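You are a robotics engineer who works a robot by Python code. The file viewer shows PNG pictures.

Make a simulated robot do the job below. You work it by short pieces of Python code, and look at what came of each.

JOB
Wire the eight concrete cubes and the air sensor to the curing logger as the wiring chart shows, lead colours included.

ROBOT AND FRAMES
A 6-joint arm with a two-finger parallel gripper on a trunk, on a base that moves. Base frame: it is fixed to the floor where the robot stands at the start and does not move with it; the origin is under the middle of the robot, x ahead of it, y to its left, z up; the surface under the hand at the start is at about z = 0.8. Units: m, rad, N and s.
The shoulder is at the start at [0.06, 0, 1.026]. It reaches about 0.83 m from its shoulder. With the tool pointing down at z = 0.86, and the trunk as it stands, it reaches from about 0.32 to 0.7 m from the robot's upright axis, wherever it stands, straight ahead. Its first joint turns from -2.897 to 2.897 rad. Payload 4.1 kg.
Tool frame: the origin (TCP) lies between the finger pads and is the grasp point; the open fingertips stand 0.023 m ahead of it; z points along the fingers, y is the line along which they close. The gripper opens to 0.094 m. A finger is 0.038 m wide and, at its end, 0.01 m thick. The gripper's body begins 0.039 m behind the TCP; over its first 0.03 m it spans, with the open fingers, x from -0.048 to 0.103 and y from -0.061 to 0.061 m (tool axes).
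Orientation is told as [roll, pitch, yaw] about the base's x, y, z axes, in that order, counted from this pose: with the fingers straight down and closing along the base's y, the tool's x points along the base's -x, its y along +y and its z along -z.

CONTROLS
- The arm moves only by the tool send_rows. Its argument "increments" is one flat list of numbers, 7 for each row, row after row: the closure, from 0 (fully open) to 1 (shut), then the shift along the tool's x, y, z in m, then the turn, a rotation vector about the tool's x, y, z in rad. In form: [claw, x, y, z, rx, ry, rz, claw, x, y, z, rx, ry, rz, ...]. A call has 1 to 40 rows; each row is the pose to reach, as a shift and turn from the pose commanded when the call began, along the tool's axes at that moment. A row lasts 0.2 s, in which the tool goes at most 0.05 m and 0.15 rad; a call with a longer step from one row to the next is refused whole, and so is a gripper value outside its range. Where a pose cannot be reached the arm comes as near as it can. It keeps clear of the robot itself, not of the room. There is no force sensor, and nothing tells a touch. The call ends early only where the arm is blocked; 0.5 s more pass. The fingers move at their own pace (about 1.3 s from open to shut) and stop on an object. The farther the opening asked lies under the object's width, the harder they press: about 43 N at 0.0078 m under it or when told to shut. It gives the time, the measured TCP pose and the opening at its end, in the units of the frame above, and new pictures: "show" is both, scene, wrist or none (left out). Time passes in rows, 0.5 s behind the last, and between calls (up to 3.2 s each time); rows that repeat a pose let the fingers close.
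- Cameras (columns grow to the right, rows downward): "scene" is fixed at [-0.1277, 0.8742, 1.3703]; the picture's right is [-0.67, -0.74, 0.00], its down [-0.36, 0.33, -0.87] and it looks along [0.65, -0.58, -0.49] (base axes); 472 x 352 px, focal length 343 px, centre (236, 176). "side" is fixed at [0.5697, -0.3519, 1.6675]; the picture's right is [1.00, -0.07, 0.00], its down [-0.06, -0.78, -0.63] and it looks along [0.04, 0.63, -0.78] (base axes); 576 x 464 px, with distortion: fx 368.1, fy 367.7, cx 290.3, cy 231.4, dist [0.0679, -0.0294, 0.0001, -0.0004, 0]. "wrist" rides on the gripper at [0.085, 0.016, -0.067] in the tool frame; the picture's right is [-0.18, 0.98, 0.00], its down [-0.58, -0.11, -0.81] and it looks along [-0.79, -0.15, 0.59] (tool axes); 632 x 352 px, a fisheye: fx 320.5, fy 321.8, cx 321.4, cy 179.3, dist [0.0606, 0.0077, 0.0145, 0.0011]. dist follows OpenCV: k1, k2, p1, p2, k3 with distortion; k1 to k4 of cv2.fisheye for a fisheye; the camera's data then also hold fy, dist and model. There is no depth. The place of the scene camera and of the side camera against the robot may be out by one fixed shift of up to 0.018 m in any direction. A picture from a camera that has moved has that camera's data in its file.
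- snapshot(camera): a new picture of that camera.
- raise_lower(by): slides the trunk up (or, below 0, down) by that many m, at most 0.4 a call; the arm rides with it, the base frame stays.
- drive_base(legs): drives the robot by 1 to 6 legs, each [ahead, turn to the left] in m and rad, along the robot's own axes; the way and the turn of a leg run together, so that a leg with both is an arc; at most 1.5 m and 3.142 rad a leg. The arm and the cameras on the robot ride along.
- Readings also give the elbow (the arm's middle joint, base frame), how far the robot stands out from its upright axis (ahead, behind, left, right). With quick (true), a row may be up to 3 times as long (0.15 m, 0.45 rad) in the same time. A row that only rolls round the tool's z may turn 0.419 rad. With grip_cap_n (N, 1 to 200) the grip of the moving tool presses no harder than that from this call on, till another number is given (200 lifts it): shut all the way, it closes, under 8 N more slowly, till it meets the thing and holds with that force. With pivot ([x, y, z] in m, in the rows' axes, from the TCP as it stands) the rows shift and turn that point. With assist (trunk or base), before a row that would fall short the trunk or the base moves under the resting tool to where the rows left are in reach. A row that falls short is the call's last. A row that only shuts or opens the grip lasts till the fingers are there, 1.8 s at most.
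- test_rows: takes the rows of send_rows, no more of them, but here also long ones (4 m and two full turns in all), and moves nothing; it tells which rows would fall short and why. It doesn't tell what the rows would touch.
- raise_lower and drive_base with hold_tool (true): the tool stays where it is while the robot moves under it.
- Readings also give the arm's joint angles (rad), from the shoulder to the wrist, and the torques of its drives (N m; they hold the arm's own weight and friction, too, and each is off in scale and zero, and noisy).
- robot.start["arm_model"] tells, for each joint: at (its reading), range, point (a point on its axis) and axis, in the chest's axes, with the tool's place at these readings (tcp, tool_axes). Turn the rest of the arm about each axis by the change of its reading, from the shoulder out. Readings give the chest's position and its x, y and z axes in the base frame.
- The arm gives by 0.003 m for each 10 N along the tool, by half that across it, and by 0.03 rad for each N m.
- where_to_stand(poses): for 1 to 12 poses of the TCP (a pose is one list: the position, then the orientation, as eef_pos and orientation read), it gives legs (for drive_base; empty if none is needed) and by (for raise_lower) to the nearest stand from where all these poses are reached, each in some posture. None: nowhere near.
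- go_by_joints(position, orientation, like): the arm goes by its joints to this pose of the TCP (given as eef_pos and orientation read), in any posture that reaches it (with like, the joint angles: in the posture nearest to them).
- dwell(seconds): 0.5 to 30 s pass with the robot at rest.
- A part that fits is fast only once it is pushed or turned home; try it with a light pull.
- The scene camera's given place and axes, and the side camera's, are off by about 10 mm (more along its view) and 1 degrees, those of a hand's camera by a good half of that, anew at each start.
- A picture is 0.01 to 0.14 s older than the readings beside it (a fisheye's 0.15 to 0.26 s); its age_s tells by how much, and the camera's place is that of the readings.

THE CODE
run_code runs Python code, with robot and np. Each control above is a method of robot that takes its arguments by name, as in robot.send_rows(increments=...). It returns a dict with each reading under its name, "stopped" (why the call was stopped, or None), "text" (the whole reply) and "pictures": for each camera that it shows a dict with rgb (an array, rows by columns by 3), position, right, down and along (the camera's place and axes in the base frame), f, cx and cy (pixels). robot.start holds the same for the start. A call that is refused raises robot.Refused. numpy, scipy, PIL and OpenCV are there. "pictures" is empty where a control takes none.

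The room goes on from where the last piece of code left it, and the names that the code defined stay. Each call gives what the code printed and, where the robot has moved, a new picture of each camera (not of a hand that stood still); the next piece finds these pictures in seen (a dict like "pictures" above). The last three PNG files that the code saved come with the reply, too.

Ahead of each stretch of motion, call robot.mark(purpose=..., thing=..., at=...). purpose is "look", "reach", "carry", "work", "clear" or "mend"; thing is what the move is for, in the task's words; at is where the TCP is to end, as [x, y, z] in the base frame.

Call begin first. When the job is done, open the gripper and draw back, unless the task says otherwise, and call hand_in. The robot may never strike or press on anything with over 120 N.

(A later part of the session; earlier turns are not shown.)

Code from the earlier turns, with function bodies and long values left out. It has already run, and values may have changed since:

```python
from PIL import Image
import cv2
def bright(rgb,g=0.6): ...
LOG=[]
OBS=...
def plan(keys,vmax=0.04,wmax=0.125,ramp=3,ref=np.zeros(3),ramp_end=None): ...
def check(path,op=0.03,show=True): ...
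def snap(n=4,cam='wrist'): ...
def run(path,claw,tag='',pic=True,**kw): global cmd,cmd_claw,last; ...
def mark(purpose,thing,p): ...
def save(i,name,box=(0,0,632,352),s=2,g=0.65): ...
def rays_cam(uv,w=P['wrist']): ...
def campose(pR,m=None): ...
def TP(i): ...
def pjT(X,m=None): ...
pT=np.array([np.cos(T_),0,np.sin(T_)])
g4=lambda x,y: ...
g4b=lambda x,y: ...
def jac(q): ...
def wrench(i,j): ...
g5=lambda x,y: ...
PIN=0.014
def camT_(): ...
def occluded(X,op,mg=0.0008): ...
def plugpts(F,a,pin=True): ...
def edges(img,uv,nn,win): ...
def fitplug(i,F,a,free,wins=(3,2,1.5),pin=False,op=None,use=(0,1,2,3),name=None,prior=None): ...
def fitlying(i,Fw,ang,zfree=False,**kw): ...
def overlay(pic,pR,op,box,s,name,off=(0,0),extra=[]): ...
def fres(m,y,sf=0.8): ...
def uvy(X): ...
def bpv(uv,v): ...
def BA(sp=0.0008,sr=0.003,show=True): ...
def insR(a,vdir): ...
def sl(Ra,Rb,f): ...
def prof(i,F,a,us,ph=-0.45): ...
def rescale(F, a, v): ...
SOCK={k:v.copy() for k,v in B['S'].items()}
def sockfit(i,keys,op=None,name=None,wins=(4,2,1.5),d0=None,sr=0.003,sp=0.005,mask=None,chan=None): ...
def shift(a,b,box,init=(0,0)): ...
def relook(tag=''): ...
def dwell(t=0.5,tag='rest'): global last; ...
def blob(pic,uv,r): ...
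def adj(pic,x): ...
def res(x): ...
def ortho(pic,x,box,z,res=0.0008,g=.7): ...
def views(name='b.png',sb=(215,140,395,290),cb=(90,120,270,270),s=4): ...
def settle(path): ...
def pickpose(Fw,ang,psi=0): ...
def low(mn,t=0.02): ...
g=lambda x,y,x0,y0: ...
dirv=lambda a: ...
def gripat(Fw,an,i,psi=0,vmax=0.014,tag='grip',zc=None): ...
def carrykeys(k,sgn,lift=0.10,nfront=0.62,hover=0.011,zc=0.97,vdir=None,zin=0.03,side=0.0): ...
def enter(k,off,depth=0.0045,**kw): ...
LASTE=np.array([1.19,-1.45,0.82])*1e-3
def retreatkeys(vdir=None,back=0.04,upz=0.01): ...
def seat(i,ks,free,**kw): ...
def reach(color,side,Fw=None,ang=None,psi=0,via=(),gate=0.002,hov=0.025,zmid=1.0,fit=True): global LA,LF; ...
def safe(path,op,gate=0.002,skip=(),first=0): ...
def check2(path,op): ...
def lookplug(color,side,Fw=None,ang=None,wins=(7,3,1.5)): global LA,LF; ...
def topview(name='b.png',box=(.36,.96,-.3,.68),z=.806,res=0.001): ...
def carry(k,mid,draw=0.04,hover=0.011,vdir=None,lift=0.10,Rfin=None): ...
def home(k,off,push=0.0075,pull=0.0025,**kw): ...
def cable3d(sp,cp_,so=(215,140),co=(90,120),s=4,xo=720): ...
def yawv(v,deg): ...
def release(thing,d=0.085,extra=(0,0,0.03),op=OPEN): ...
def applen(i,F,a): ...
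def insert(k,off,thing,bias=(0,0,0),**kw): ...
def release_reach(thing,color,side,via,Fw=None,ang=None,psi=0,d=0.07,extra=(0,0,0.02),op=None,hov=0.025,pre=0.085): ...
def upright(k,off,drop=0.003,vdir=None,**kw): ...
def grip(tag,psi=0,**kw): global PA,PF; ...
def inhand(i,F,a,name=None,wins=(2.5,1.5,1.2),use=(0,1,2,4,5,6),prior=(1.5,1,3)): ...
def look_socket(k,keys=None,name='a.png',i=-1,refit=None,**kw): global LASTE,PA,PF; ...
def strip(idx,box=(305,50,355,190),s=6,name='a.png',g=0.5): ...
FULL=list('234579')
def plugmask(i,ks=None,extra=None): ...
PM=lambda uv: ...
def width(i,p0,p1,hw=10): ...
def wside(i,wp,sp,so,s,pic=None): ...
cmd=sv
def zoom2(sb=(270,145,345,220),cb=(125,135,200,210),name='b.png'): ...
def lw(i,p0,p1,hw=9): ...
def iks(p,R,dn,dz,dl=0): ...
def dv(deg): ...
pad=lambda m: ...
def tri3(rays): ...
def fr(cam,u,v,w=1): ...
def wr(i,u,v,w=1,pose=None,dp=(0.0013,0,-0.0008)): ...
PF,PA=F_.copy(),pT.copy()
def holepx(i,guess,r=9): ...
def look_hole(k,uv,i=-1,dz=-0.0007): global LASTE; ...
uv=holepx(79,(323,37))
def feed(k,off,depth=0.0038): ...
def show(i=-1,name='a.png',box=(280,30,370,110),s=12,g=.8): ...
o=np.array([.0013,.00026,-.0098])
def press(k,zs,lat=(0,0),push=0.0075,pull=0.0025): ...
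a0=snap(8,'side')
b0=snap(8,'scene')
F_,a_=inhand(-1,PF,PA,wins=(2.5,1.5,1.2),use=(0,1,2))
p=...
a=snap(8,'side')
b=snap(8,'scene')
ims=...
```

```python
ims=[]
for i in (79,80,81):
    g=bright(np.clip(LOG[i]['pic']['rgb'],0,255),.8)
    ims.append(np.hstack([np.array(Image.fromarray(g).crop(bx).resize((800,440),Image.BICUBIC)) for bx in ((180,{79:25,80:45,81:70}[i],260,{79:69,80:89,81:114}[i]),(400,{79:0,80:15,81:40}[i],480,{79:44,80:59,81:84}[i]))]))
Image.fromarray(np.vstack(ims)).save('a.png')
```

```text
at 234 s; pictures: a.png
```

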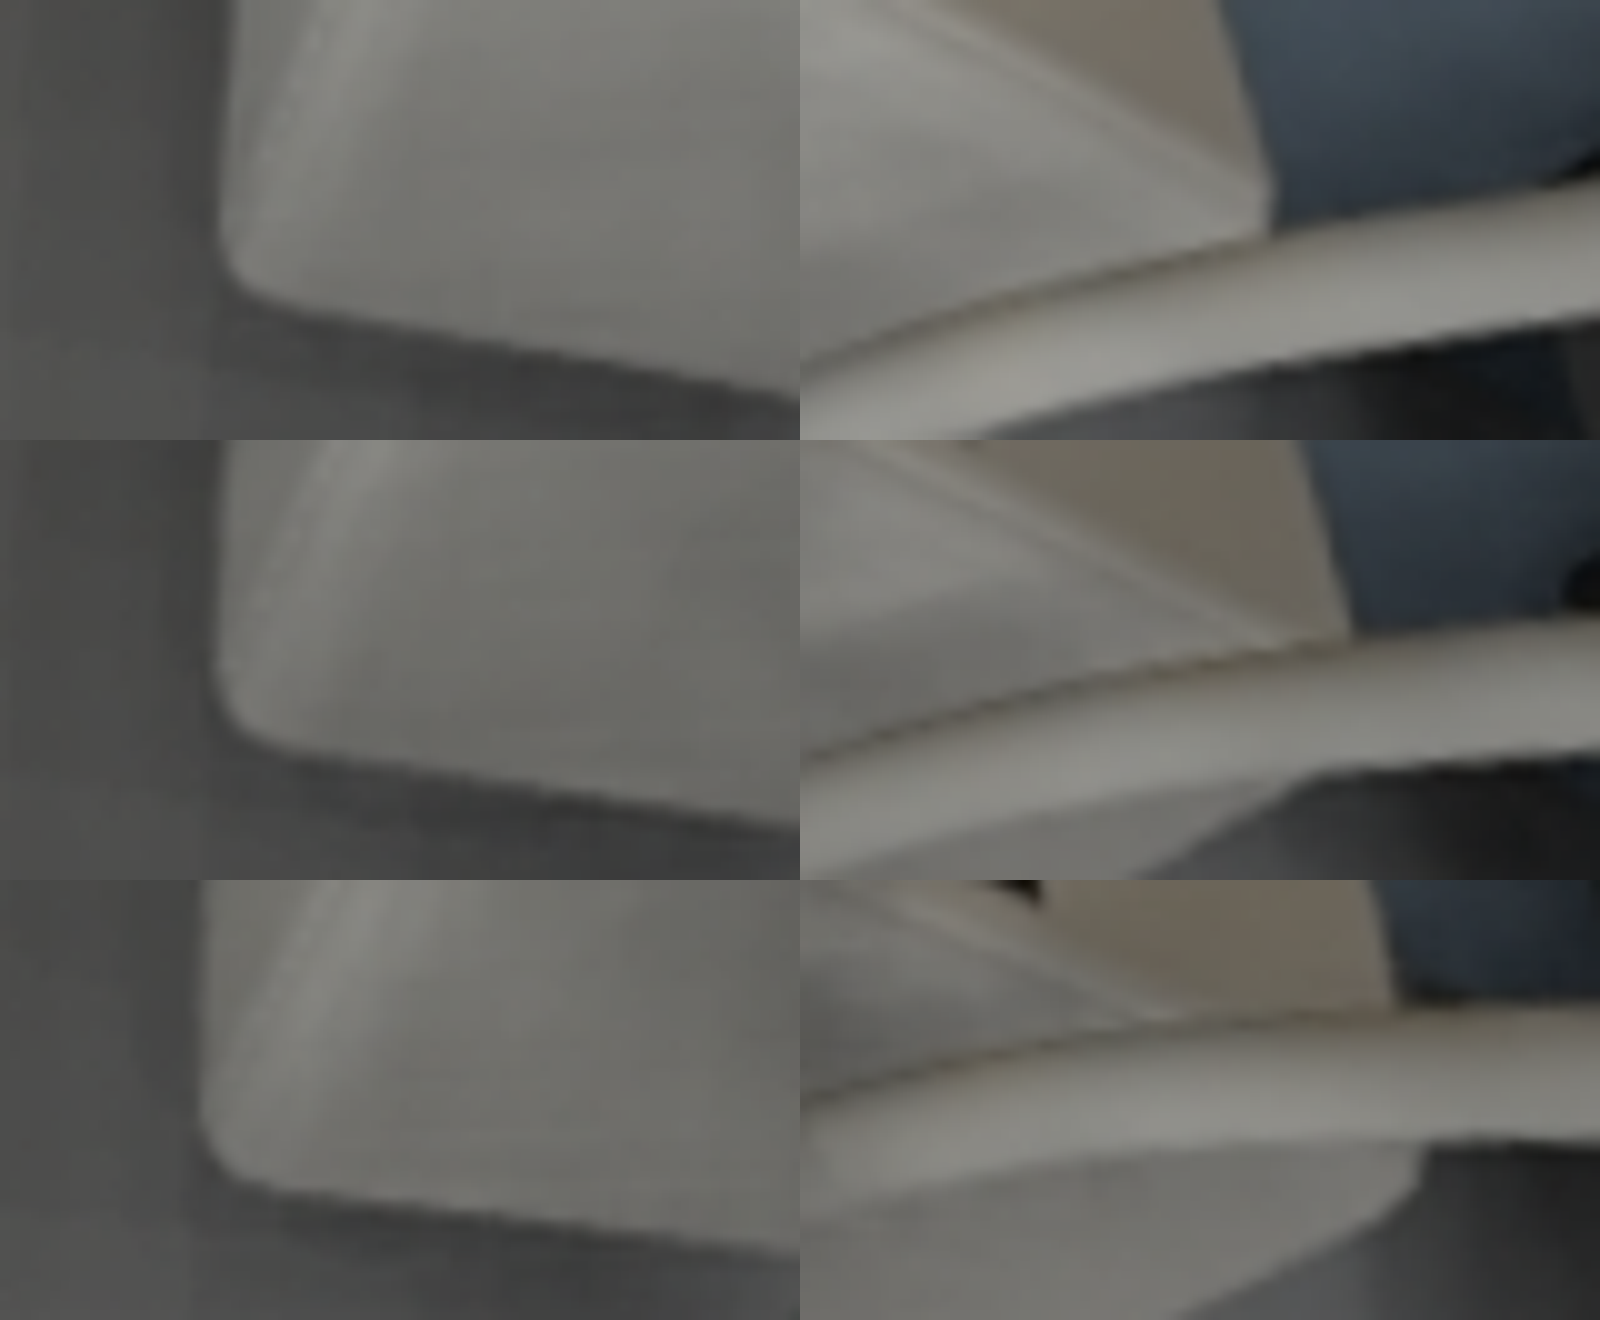

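```python
Fw=(.6325,.5395); an=np.radians(87)
release_reach('white plug in the air sensor','yellow','L',via=[((.77,.24,1.075),.3),((.66,.43,1.0),.72)],Fw=Fw,ang=an,extra=(0,0,0.015))
OBS['pair']=(SOCK['air'][0],SOCK['air'][1],.0057,.0057,.909+.035,0)
lookplug('yellow','L',Fw,an); a,b=views(sb=(220,130,400,280),cb=(60,110,260,260))
```

```text
27 {}
hover yellow L #82 t 240.7 tcp [0.63   0.5077 0.8548] minus cmd mm [-0.8  0.2  0.2] rot mrad [ 1.  -0.7 -0.4] read-cam mm [ 0.1 -0.1 -1.1] op 0.0221 chest z 1.1166
plug [0.6307 0.5393 0.806 ] 87.6 [[ 31.5 -48.8  -1. ]] {0: (22, 0.73), 1: (22, -0.2), 2: (16, 0.0)}
at 241 s; pictures: scene, wrist, side, a.png, b.png
```

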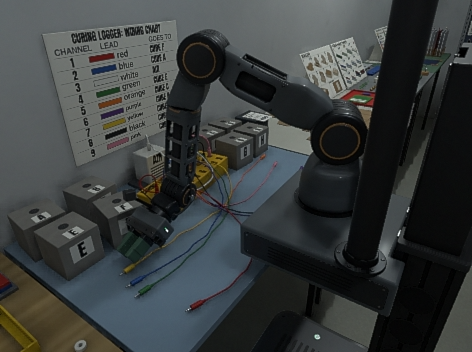

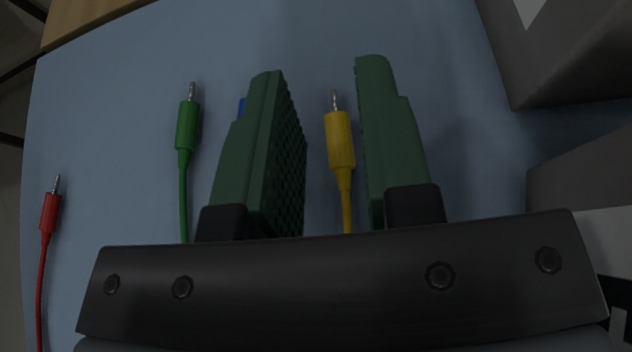

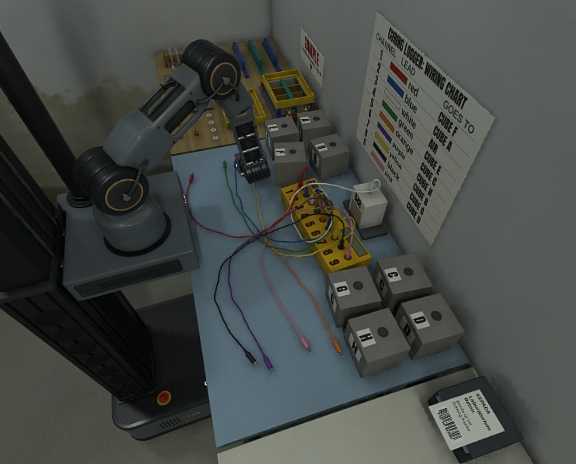

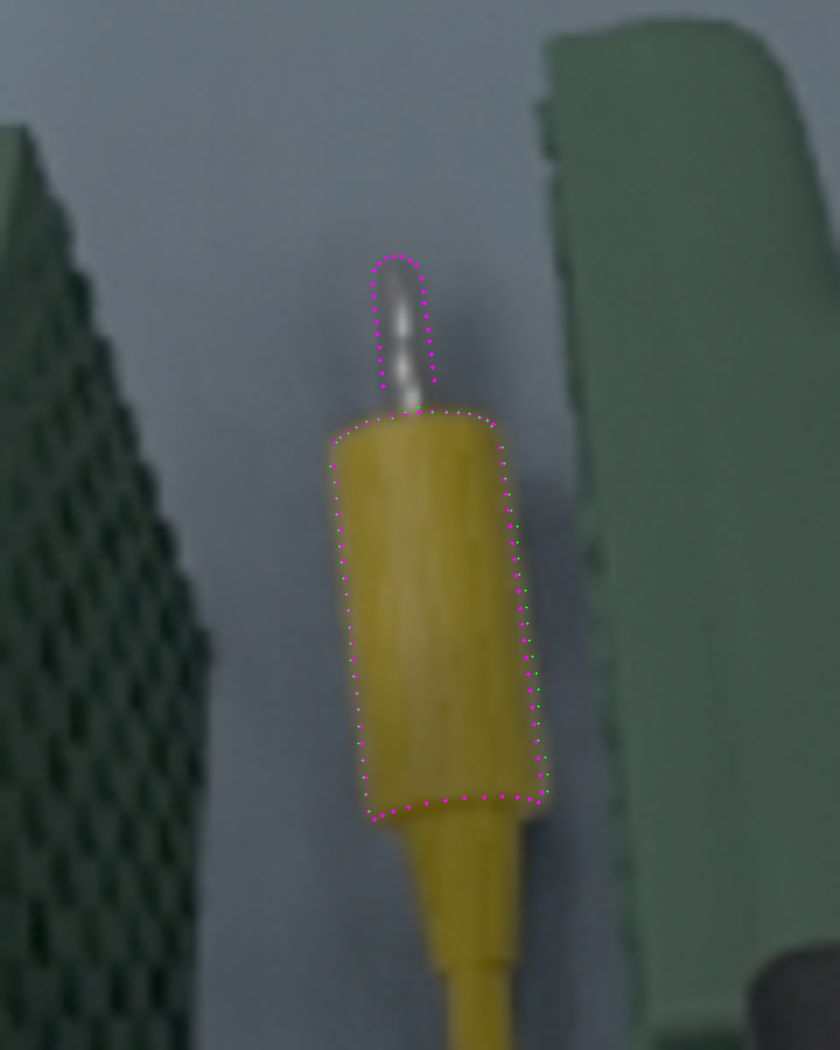

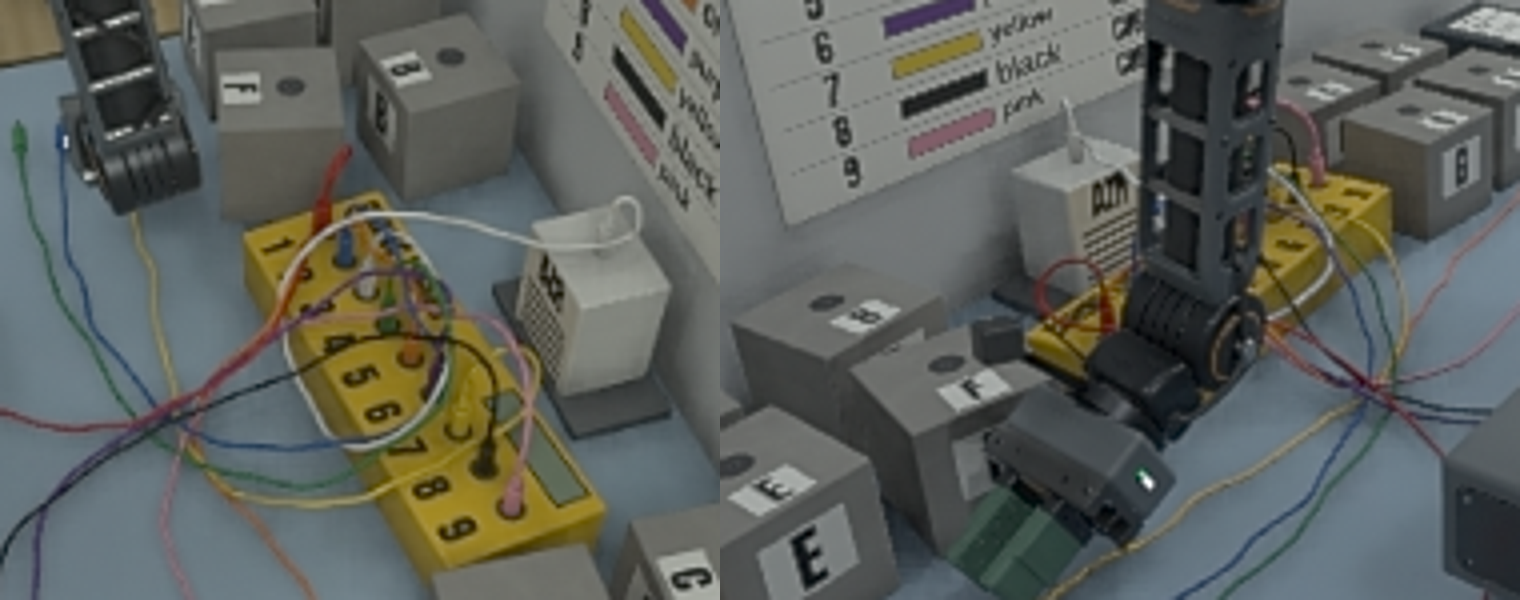

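```python
grip('grip yellow L')
path,ph=carry('B',[((.68,.51,.955),.5),((.78,.47,.965),.88),((.88,.436,.945),1)],draw=0.015,hover=0.011,vdir=-dv(-25),lift=0.10)
safe(path,0.011,first=1); check(path,0.011)
mark('carry','yellow lead, plug to cube B',ph-[0,0,.025]); run(path,1.0,'hover B')
off=look_socket('B',keys=['B'],wins=(6,3,1.5),sp=0.0012); a,b=views(sb=(220,110,400,280),cb=(20,110,240,280))
```

```text
grip yellow L #83 t 242.5 tcp [0.631  0.5063 0.8271] minus cmd mm [ 0.9 -0.8 -0.7] rot mrad [-4.8  5.8 -2.5] read-cam mm [-1.4 -0.3  1.4] op 0.0106 chest z 1.1166
tq [  0.39 -15.96  -0.06  -2.55   0.12   0.91  -0.02] before [  0.16 -15.44  -0.15  -3.1    0.21   0.83  -0.06]
v -22.0
plug front u,v,y [ 32.8  -22.04  -0.25] skew deg 1.05 tip [ 46.8  -22.04   0.01] {1: (8, -0.05), 2: (8, -0.03), 4: (2, -0.33), 5: (9, 0.09), 6: (7, 0.01)}
[[0.632, 0.558, 0.816], [0.63, 0.561, 0.892], [0.647, 0.537, 0.937], [0.685, 0.507, 0.956], [0.728, 0.487, 0.961], [0.802, 0.463, 0.964], [0.884, 0.435, 0.941], [0.899, 0.431, 0.911]]
22 {}
23 rows; ik err 0.0000 max dq [0.03 0.13 0.1  0.23 0.11 0.16] q5 min 0.62 q end [-0.47  0.99  1.12 -0.53  0.8   1.25] {'fing-table': 0.0105, 'body-F': 0.0238, 'body-table': 0.0204}
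hover B #84 t 247.4 tcp [0.8782 0.4382 0.959 ] minus cmd mm [-0.8 -2.3  1.7] rot mrad [ 0.7  2.4 -4.7] read-cam mm [-1.3  0.3 -1.8] op 0.0106 chest z 1.1166
plug front u,v,y [ 33.08 -22.04   0.09] skew deg 0.77 tip [ 47.08 -22.04   0.28] {1: (10, -0.02), 2: (9, 0.05), 5: (9, 0.08), 6: (7, 0.01)}
 sockfit #84 d [ 0.6  0.7 -1.9 -0.2 -0.3  0.1] {'B': (72, 0.1)}
socket-tip [  0.24   1.45 -10.53] socket-front z -24.53 pose-cmd [-0.21 -1.63 -0.15] axis [ 0.004  0.013 -1.   ] tq [  0.76 -20.22  -0.09  -7.67  -0.33  -0.38  -0.05]
at 248 s; pictures: scene, wrist, side, a.png, b.png
```

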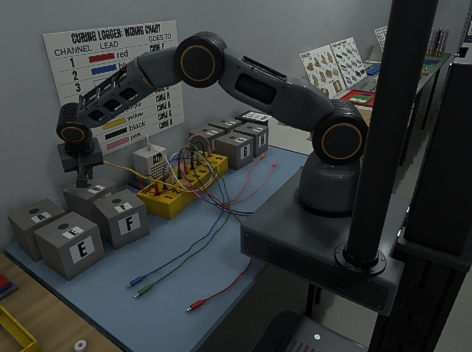

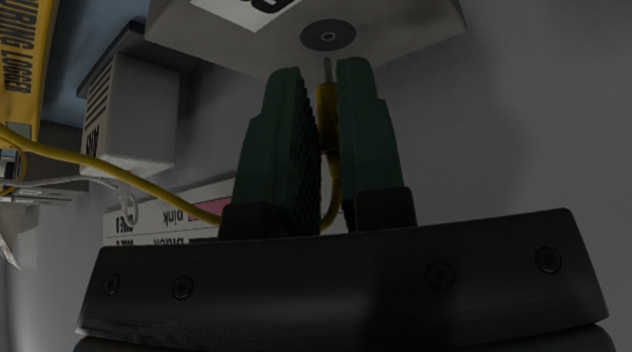

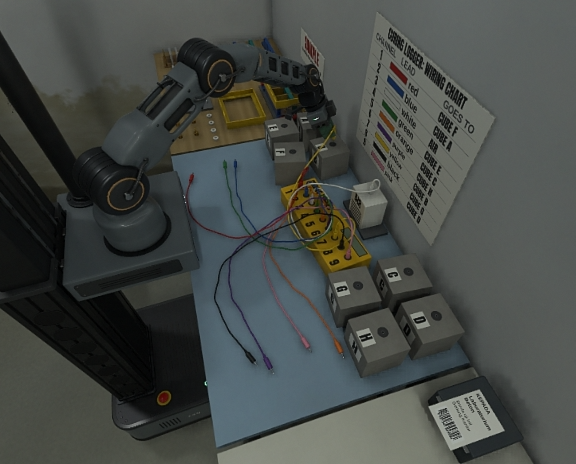

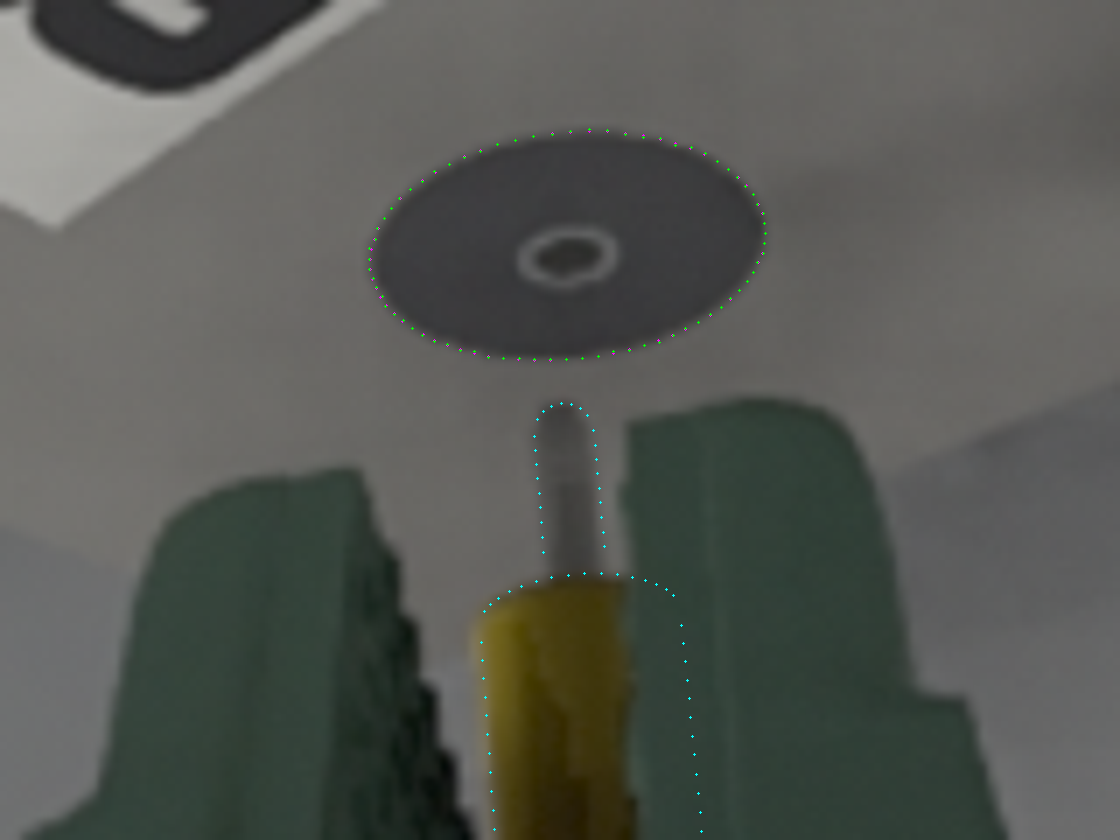

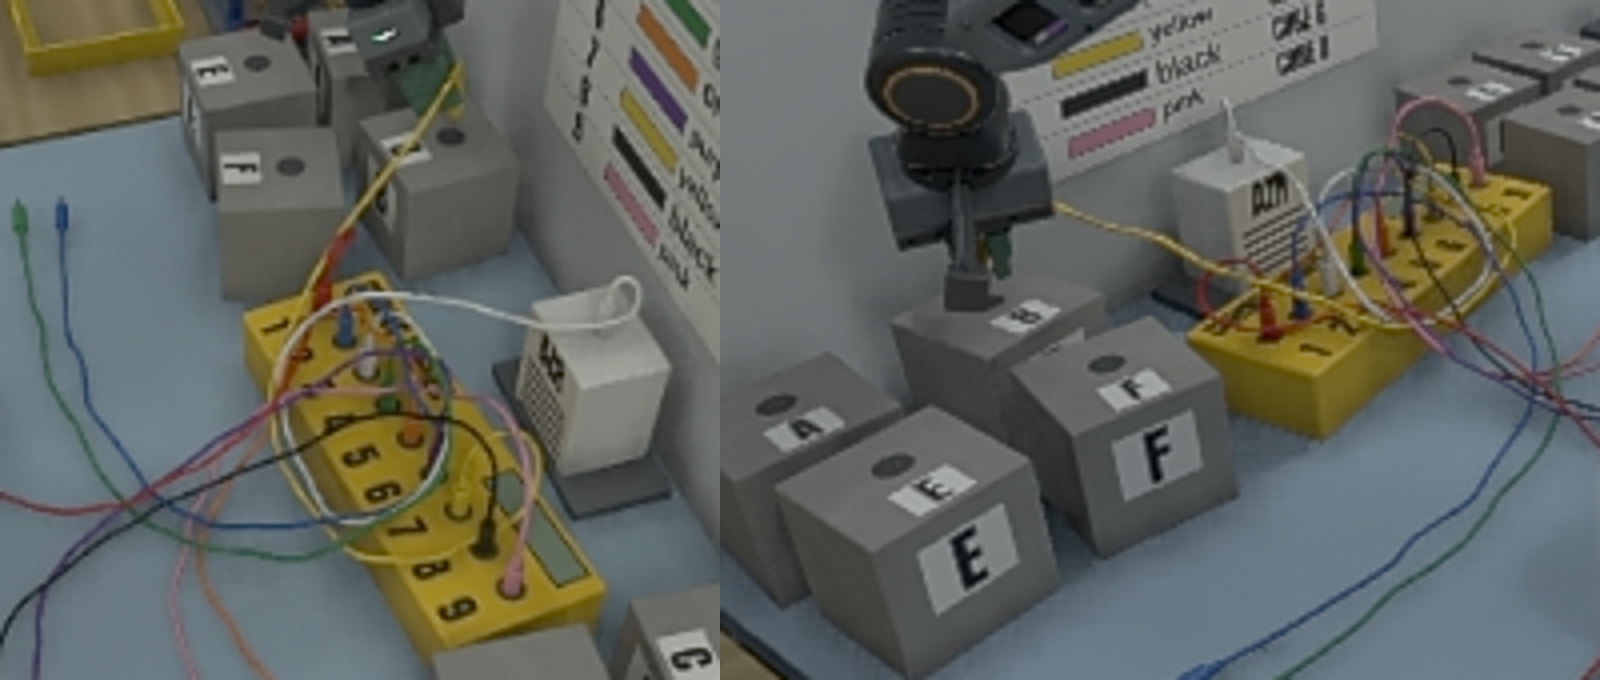

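```python
PA=pT.copy(); PF[1]=0.0002
off=insert('B',off*np.array([1,0.85,1]),'yellow plug into cube B',keys=['B'],sp=0.0015,mask=None); save(-1,'b.png',(150,0,582,230),3.4)
```

```text
enter B #85 t 248.8 tcp [0.8793 0.4407 0.9424] minus cmd mm [-0.1 -1.   1.1] rot mrad [ 1.4  0.5 -5.9] read-cam mm [-0.  -1.5  0.7] op 0.0106 chest z 1.1166
plug front u,v,y [ 32.97 -22.04   0.12] skew deg 0.91 tip [ 46.97 -22.04   0.35] {1: (10, -0.06), 2: (9, 0.01), 5: (7, -0.05)}
 sockfit #85 d [ 0.5 -0.7  0.   0.3  0.3 -0. ] {'B': (25, 0.06)}
socket-tip [-0.69  0.31  4.21] socket-front z -9.79 pose-cmd [ 0.46 -1.68  1.1 ] axis [-0.001  0.002 -1.   ] tq [  0.15 -18.01  -0.04  -6.6   -0.16  -0.38   0.02]
home+pull B #86 t 250.7 tcp [0.8791 0.44   0.9325] minus cmd mm [ 0.1 -1.9 -2.6] rot mrad [ 1.9  1.1 -3.3] read-cam mm [-1.4 -0.2  1.2] op 0.0106 chest z 1.1165
plug front u,v,y [ 32.65 -22.04  -0.58] skew deg -4.29 tip [ 46.62 -22.04  -1.63] {1: (13, -0.02), 2: (10, -0.02)}
 sockfit #86 d [-0.2  0.7  0.1 -0.5 -0.3  0. ] {'B': (9, 0.13)}
socket-tip [ 0.22 -0.4  13.99] socket-front z -0.01 pose-cmd [-0.13 -1.17 -2.5 ] axis [-0.001  0.001 -1.   ] tq [  0.45 -21.15  -0.07  -7.78  -0.17   0.16  -0.05]
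at 251 s; pictures: scene, wrist, side, a.png, b.png
```

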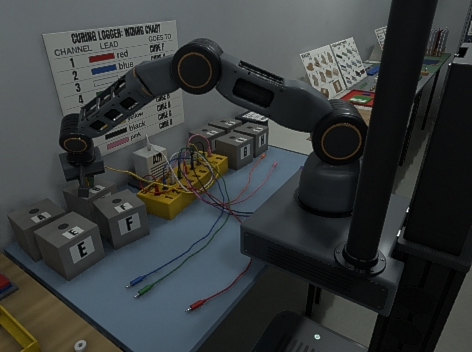

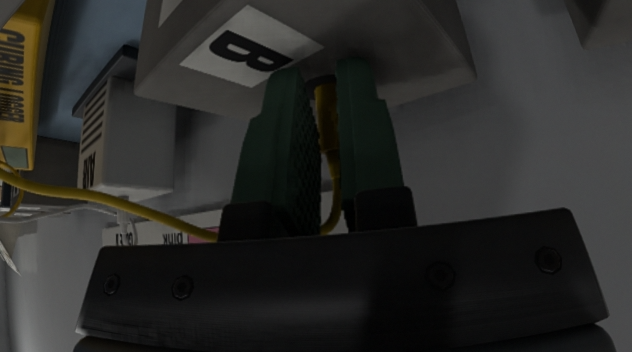

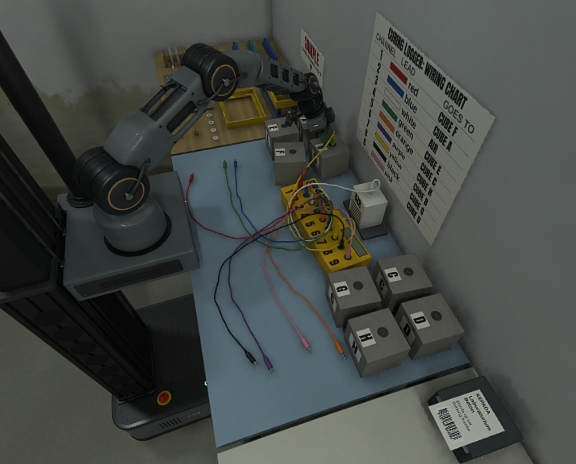

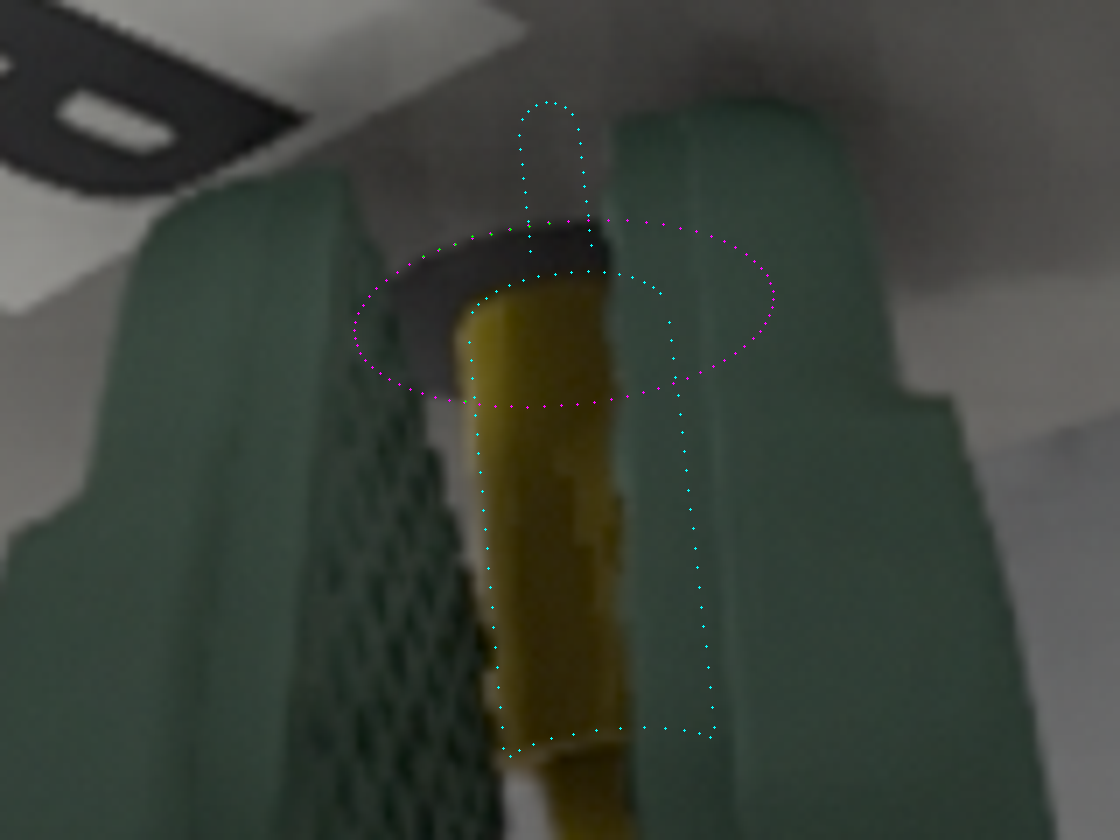

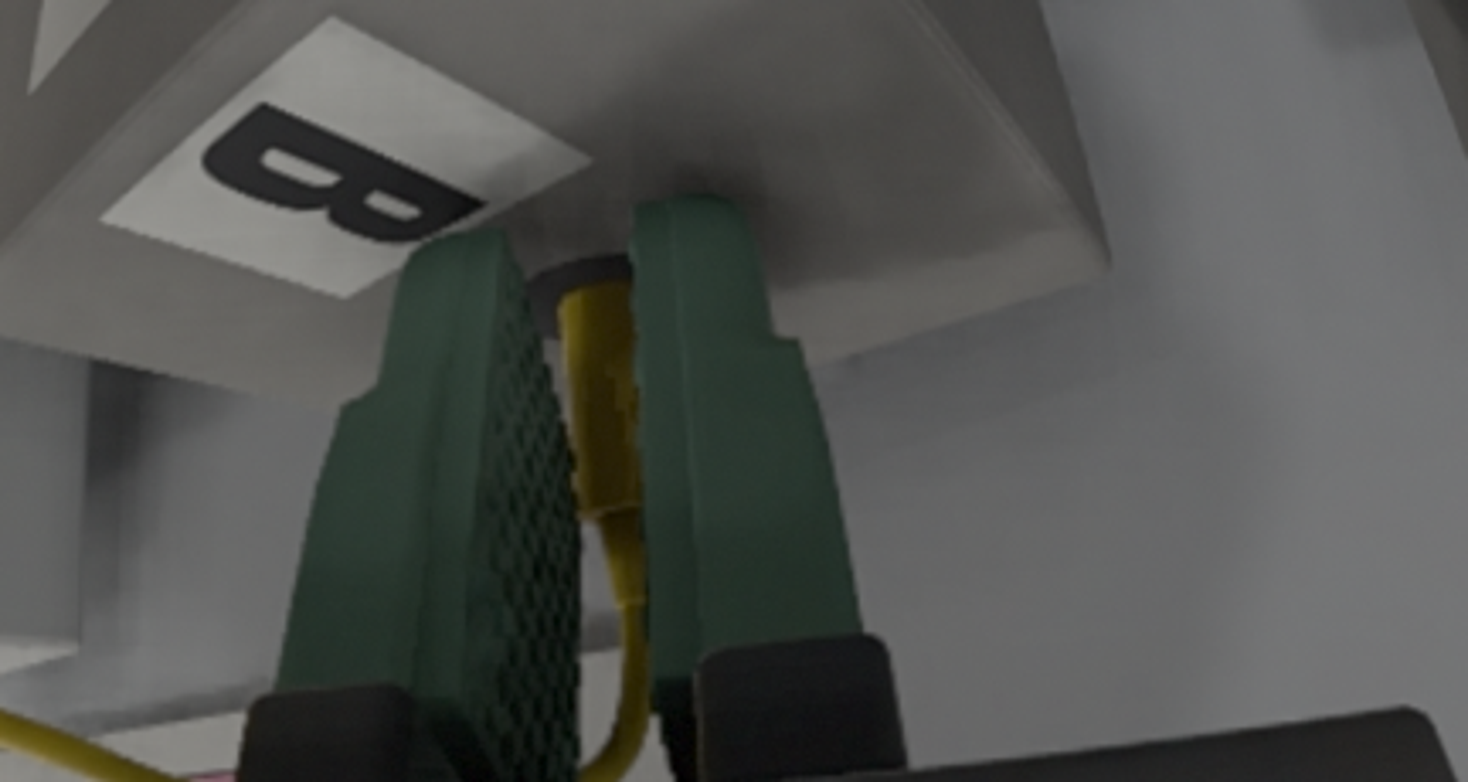

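```python
FULL.append('B')
Fw=(.590,.559); an=np.radians(78)
release_reach('yellow plug in cube B','blue','L',via=[((.74,.475,1.03),.38),((.63,.50,.985),.8)],Fw=Fw,ang=an,extra=(0,0,0.01))
OBS['pB']=(SOCK['B'][0],SOCK['B'][1],.0057,.0057,.899+.035,0)
lookplug('blue','L',Fw,an); a,b=topview()
```

```text
22 {}
hover blue L #87 t 256.8 tcp [0.583  0.5264 0.8531] minus cmd mm [-0.4 -1.3 -1.5] rot mrad [-0.7  3.5  2. ] read-cam mm [-1.2 -1.4  0.1] op 0.0217 chest z 1.1162
plug [0.5902 0.5613 0.806 ] 79.6 [[ 35.6 -47.    0.1]] {0: (18, -0.61), 1: (17, 0.19), 2: (6, -0.09)}
at 257 s; pictures: scene, wrist, side, a.png, b.png
```

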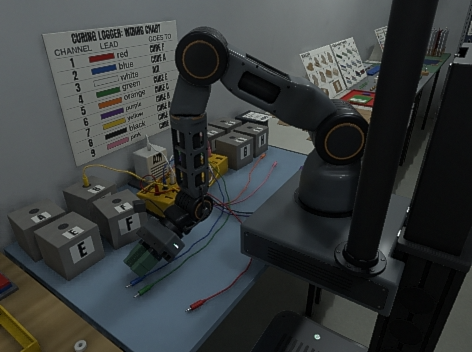

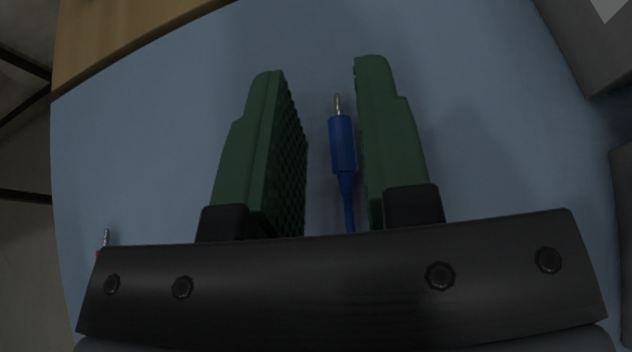

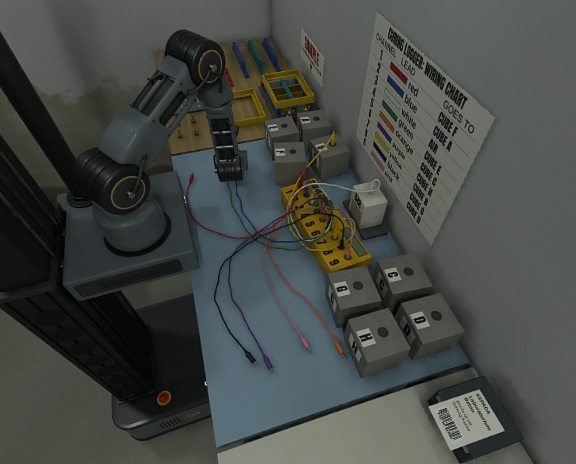

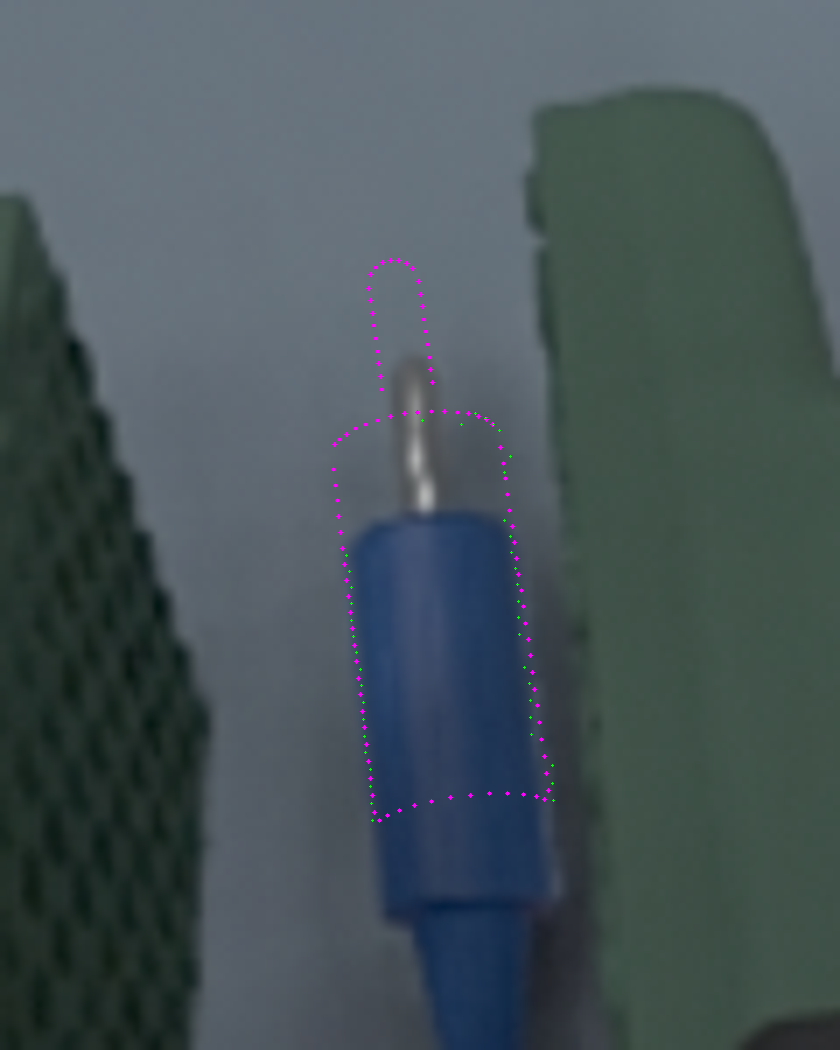

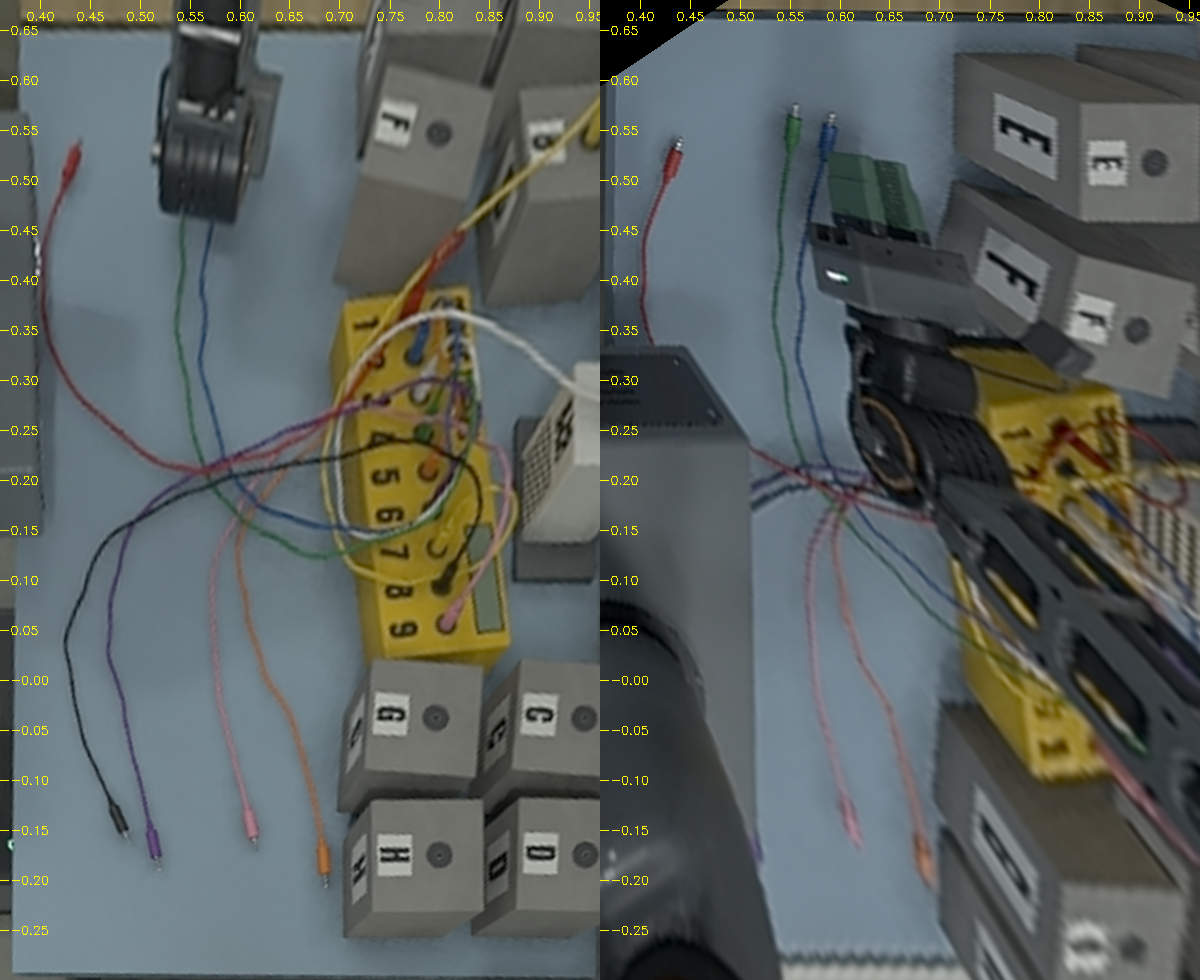

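```python
lookplug('blue','L',(.5895,.5545),np.radians(79),wins=(4,2,1.5))
```

```text
plug [0.589  0.5543 0.806 ] 79.1 [[ 28.6 -47.    0.3]] {0: (20, -0.65), 1: (22, -0.01), 2: (16, -0.01)}
at 257 s; pictures: a.png
```

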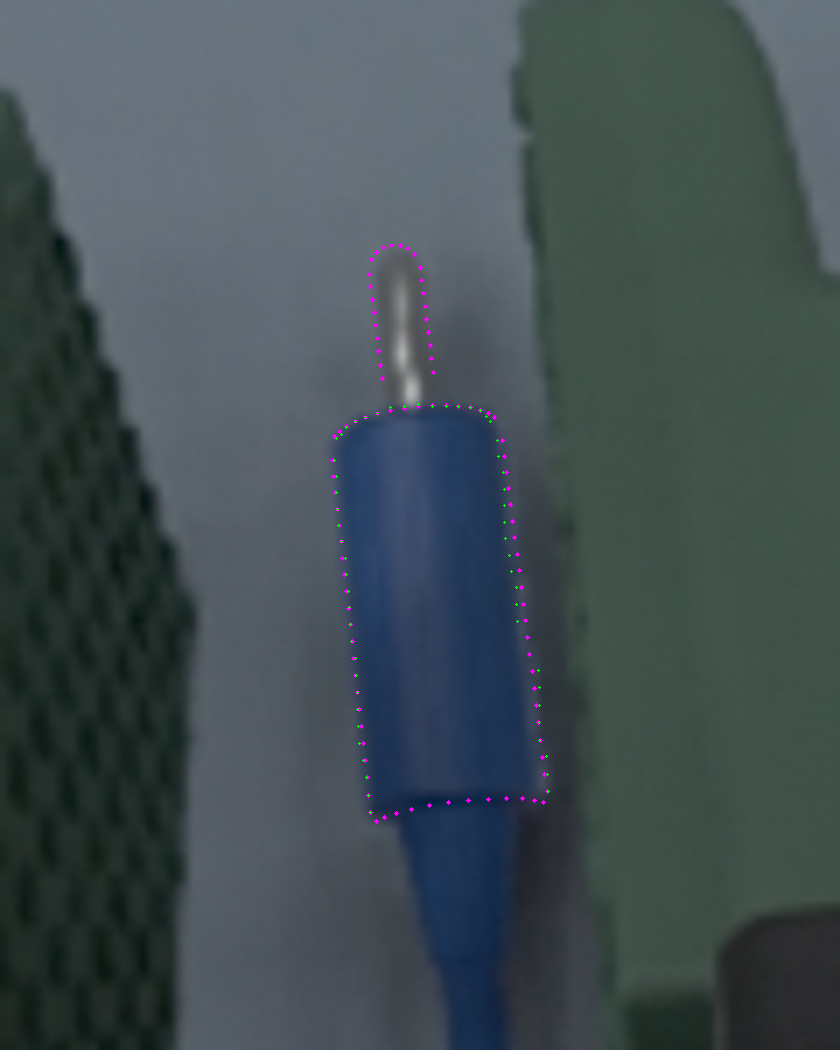

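```python
grip('grip blue L')
pathA,ph=carry('A',[((.65,.545,.945),.5),((.75,.545,.945),.88),((.845,.565,.93),1)],draw=0.01,hover=0.009,vdir=-dv(0),lift=0.095)
safe(pathA,0.011,first=1); check(pathA,0.011); tipT=PF+PIN*PA
j=int(np.argmax([(p+R@tipT)[0]>0.835 for p,R in pathA]))
mark('carry','blue lead, plug to cube A',ph-[0,0,.023]); run(settle(pathA[:j+1]),1.0,'toward A'); print(LOG[-1]['tq'],cmd[0]+cmd[1]@tipT); a,b=views(sb=(220,110,400,280),cb=(20,110,240,280))
```

```text
grip blue L #88 t 258.8 tcp [0.5843 0.5231 0.8287] minus cmd mm [ 0.9 -1.1  0.9] rot mrad [-1.5  3.  -1.7] read-cam mm [-1.7 -0.2  0.2] op 0.01 chest z 1.1162
tq [  0.49 -14.93  -0.11  -1.77   0.01   0.97  -0.01] before [  0.95 -15.16  -0.11  -2.03  -0.03   0.82  -0.02]
v -22.7
plug front u,v,y [ 32.31 -22.75   0.39] skew deg 0.44 tip [ 46.31 -22.75   0.5 ] {1: (11, 0.01), 2: (9, 0.07), 5: (9, 0.11), 6: (6, -0.03)}
[[0.593, 0.572, 0.816], [0.59, 0.574, 0.885], [0.602, 0.564, 0.923], [0.639, 0.548, 0.944], [0.674, 0.541, 0.944], [0.713, 0.541, 0.944], [0.786, 0.551, 0.942], [0.867, 0.572, 0.922], [0.897, 0.581, 0.909]]
25 {}
26 rows; ik err 0.0000 max dq [0.02 0.13 0.15 0.23 0.11 0.14] q5 min 0.48 q end [-0.63  1.21  0.7  -0.36  0.87  0.83] {'fing-table': 0.0108, 'body-table': 0.0206}
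toward A #89 t 263.6 tcp [0.8209 0.5637 0.9738] minus cmd mm [-3.2 -1.8 -2. ] rot mrad [-3.8  1.3 -5.4] read-cam mm [ 1.3 -0.6 -0.9] op 0.01 chest z 1.1162
[  0.3  -20.54  -0.17  -7.67  -0.29  -0.55   0.03] [0.84685639 0.56553565 0.92947779]
at 264 s; pictures: scene, wrist, side, a.png, b.png
```

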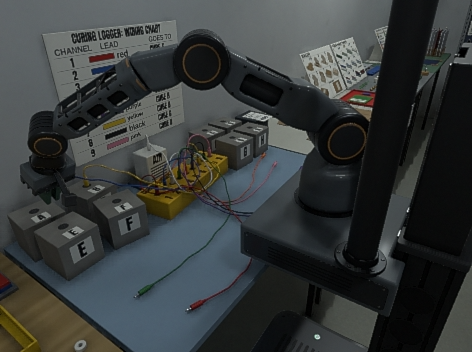

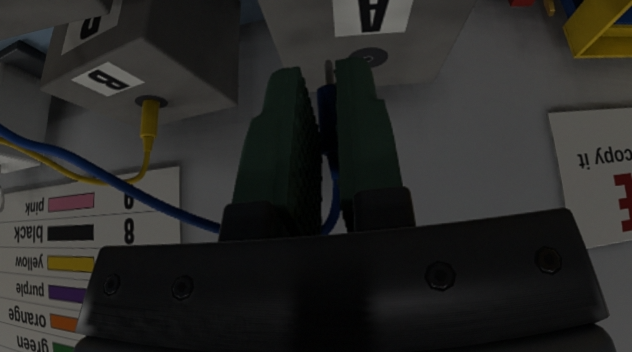

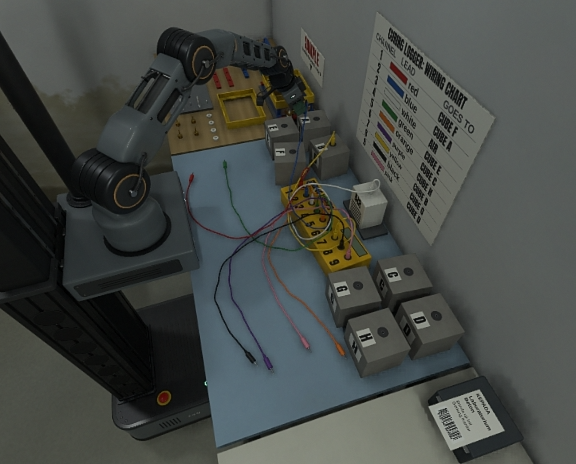

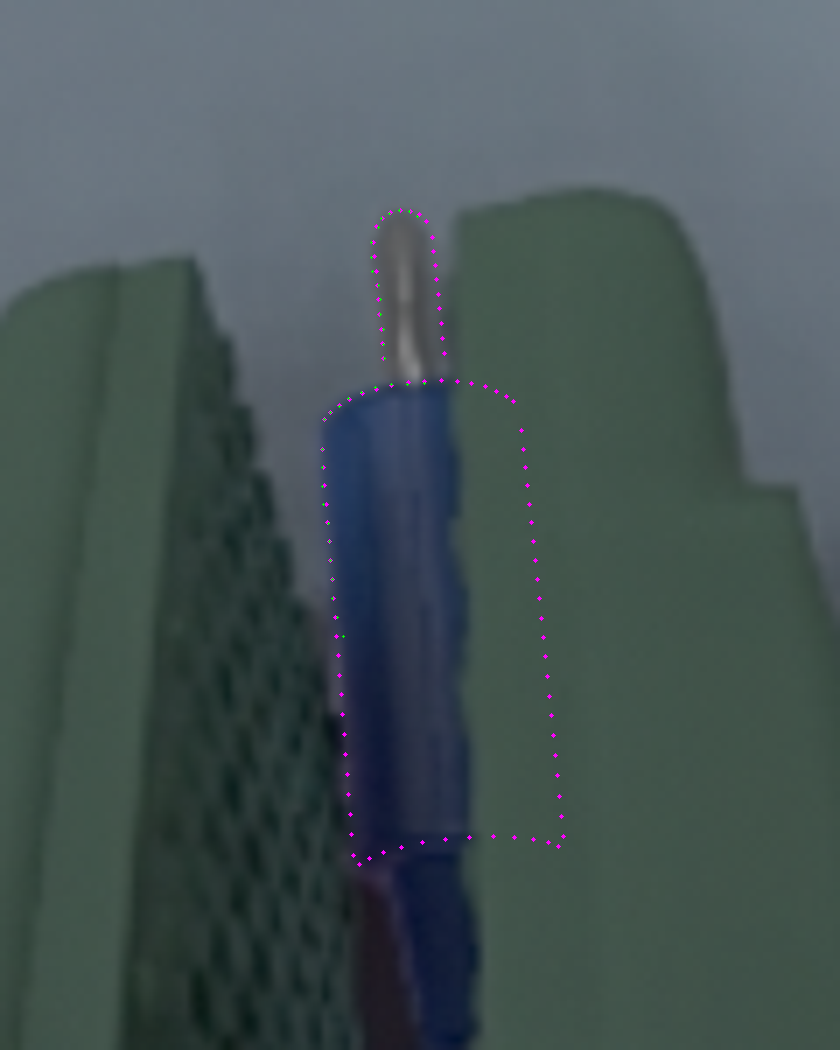

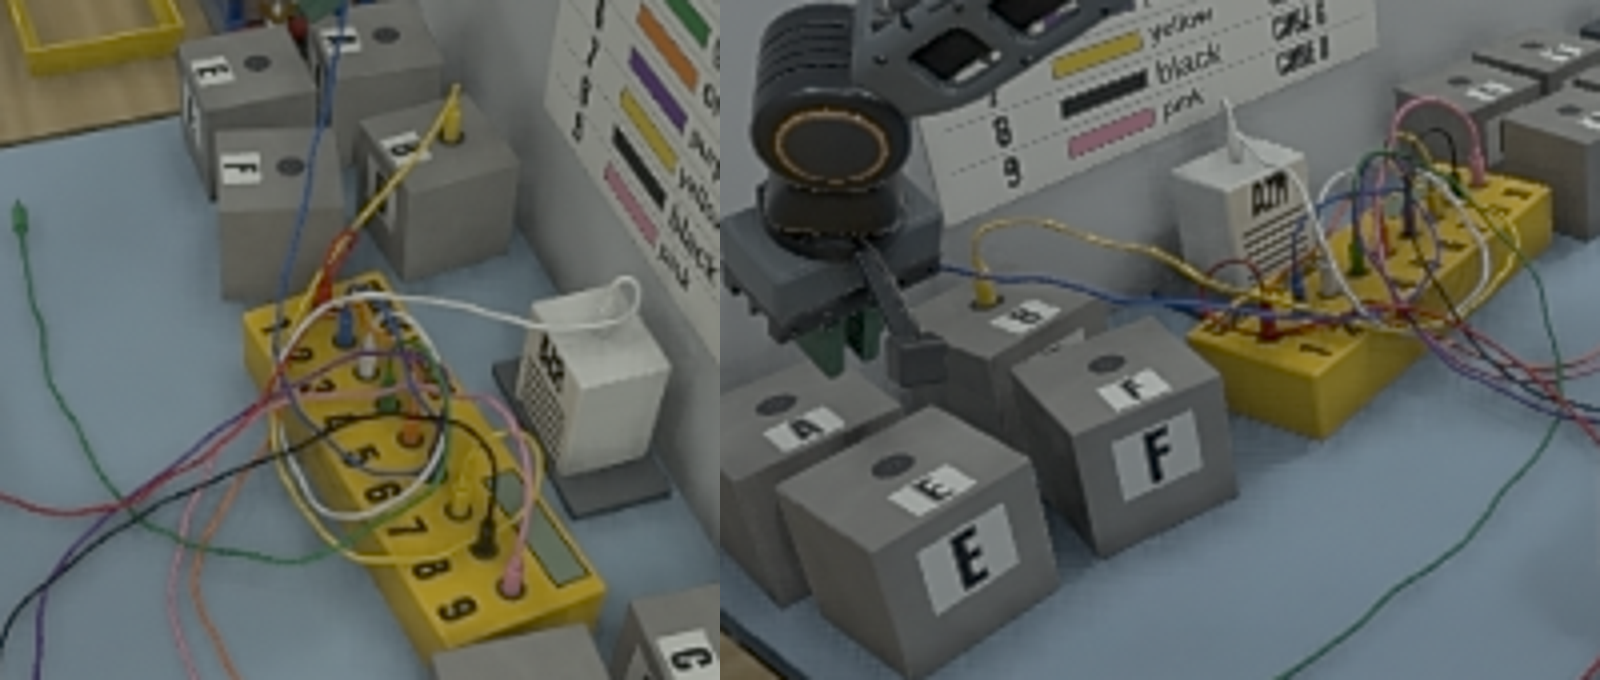

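```python
Ri=pathA[-1][1]; path=settle(plan([(np.array([.888,.578,.915])-Ri@tipT,Ri),(ph,Ri)],vmax=0.016,ramp=1,ramp_end=3)); safe(path,0.011)
run(path,1.0,'hover A'); off=look_socket('A',keys=['A'],wins=(6,3,1.5),sp=0.0015); a,b=views(sb=(220,110,400,280),cb=(20,110,240,280))
```

```text
7 rows; ik err 0.0000 max dq [0.01 0.06 0.11 0.02 0.04 0.03] q5 min 0.73 q end [-0.63  1.21  0.7  -0.36  0.88  0.83] {}
hover A #90 t 265.1 tcp [0.8754 0.5796 0.9548] minus cmd mm [ 1.1 -0.9  0. ] rot mrad [-3.1  2.2 -7.9] read-cam mm [-1.3 -1.1  0.3] op 0.0099 chest z 1.1162
plug front u,v,y [ 32.43 -22.75   0.37] skew deg 0.85 tip [ 46.43 -22.75   0.57] {1: (11, -0.02), 2: (9, 0.16), 5: (9, 0.04), 6: (6, -0.19)}
 sockfit #90 d [-1.4 -2.5  1.   0.1  0.2 -0.1] {'A': (63, 0.09)}
socket-tip [ 0.37  3.15 -9.81] socket-front z -23.81 pose-cmd [-0.26 -3.4   0.98] axis [-0.002  0.012 -1.   ] tq [  0.16 -22.83  -0.24  -8.16  -0.4   -0.63   0.01]
at 265 s; pictures: scene, wrist, side, a.png, b.png
```

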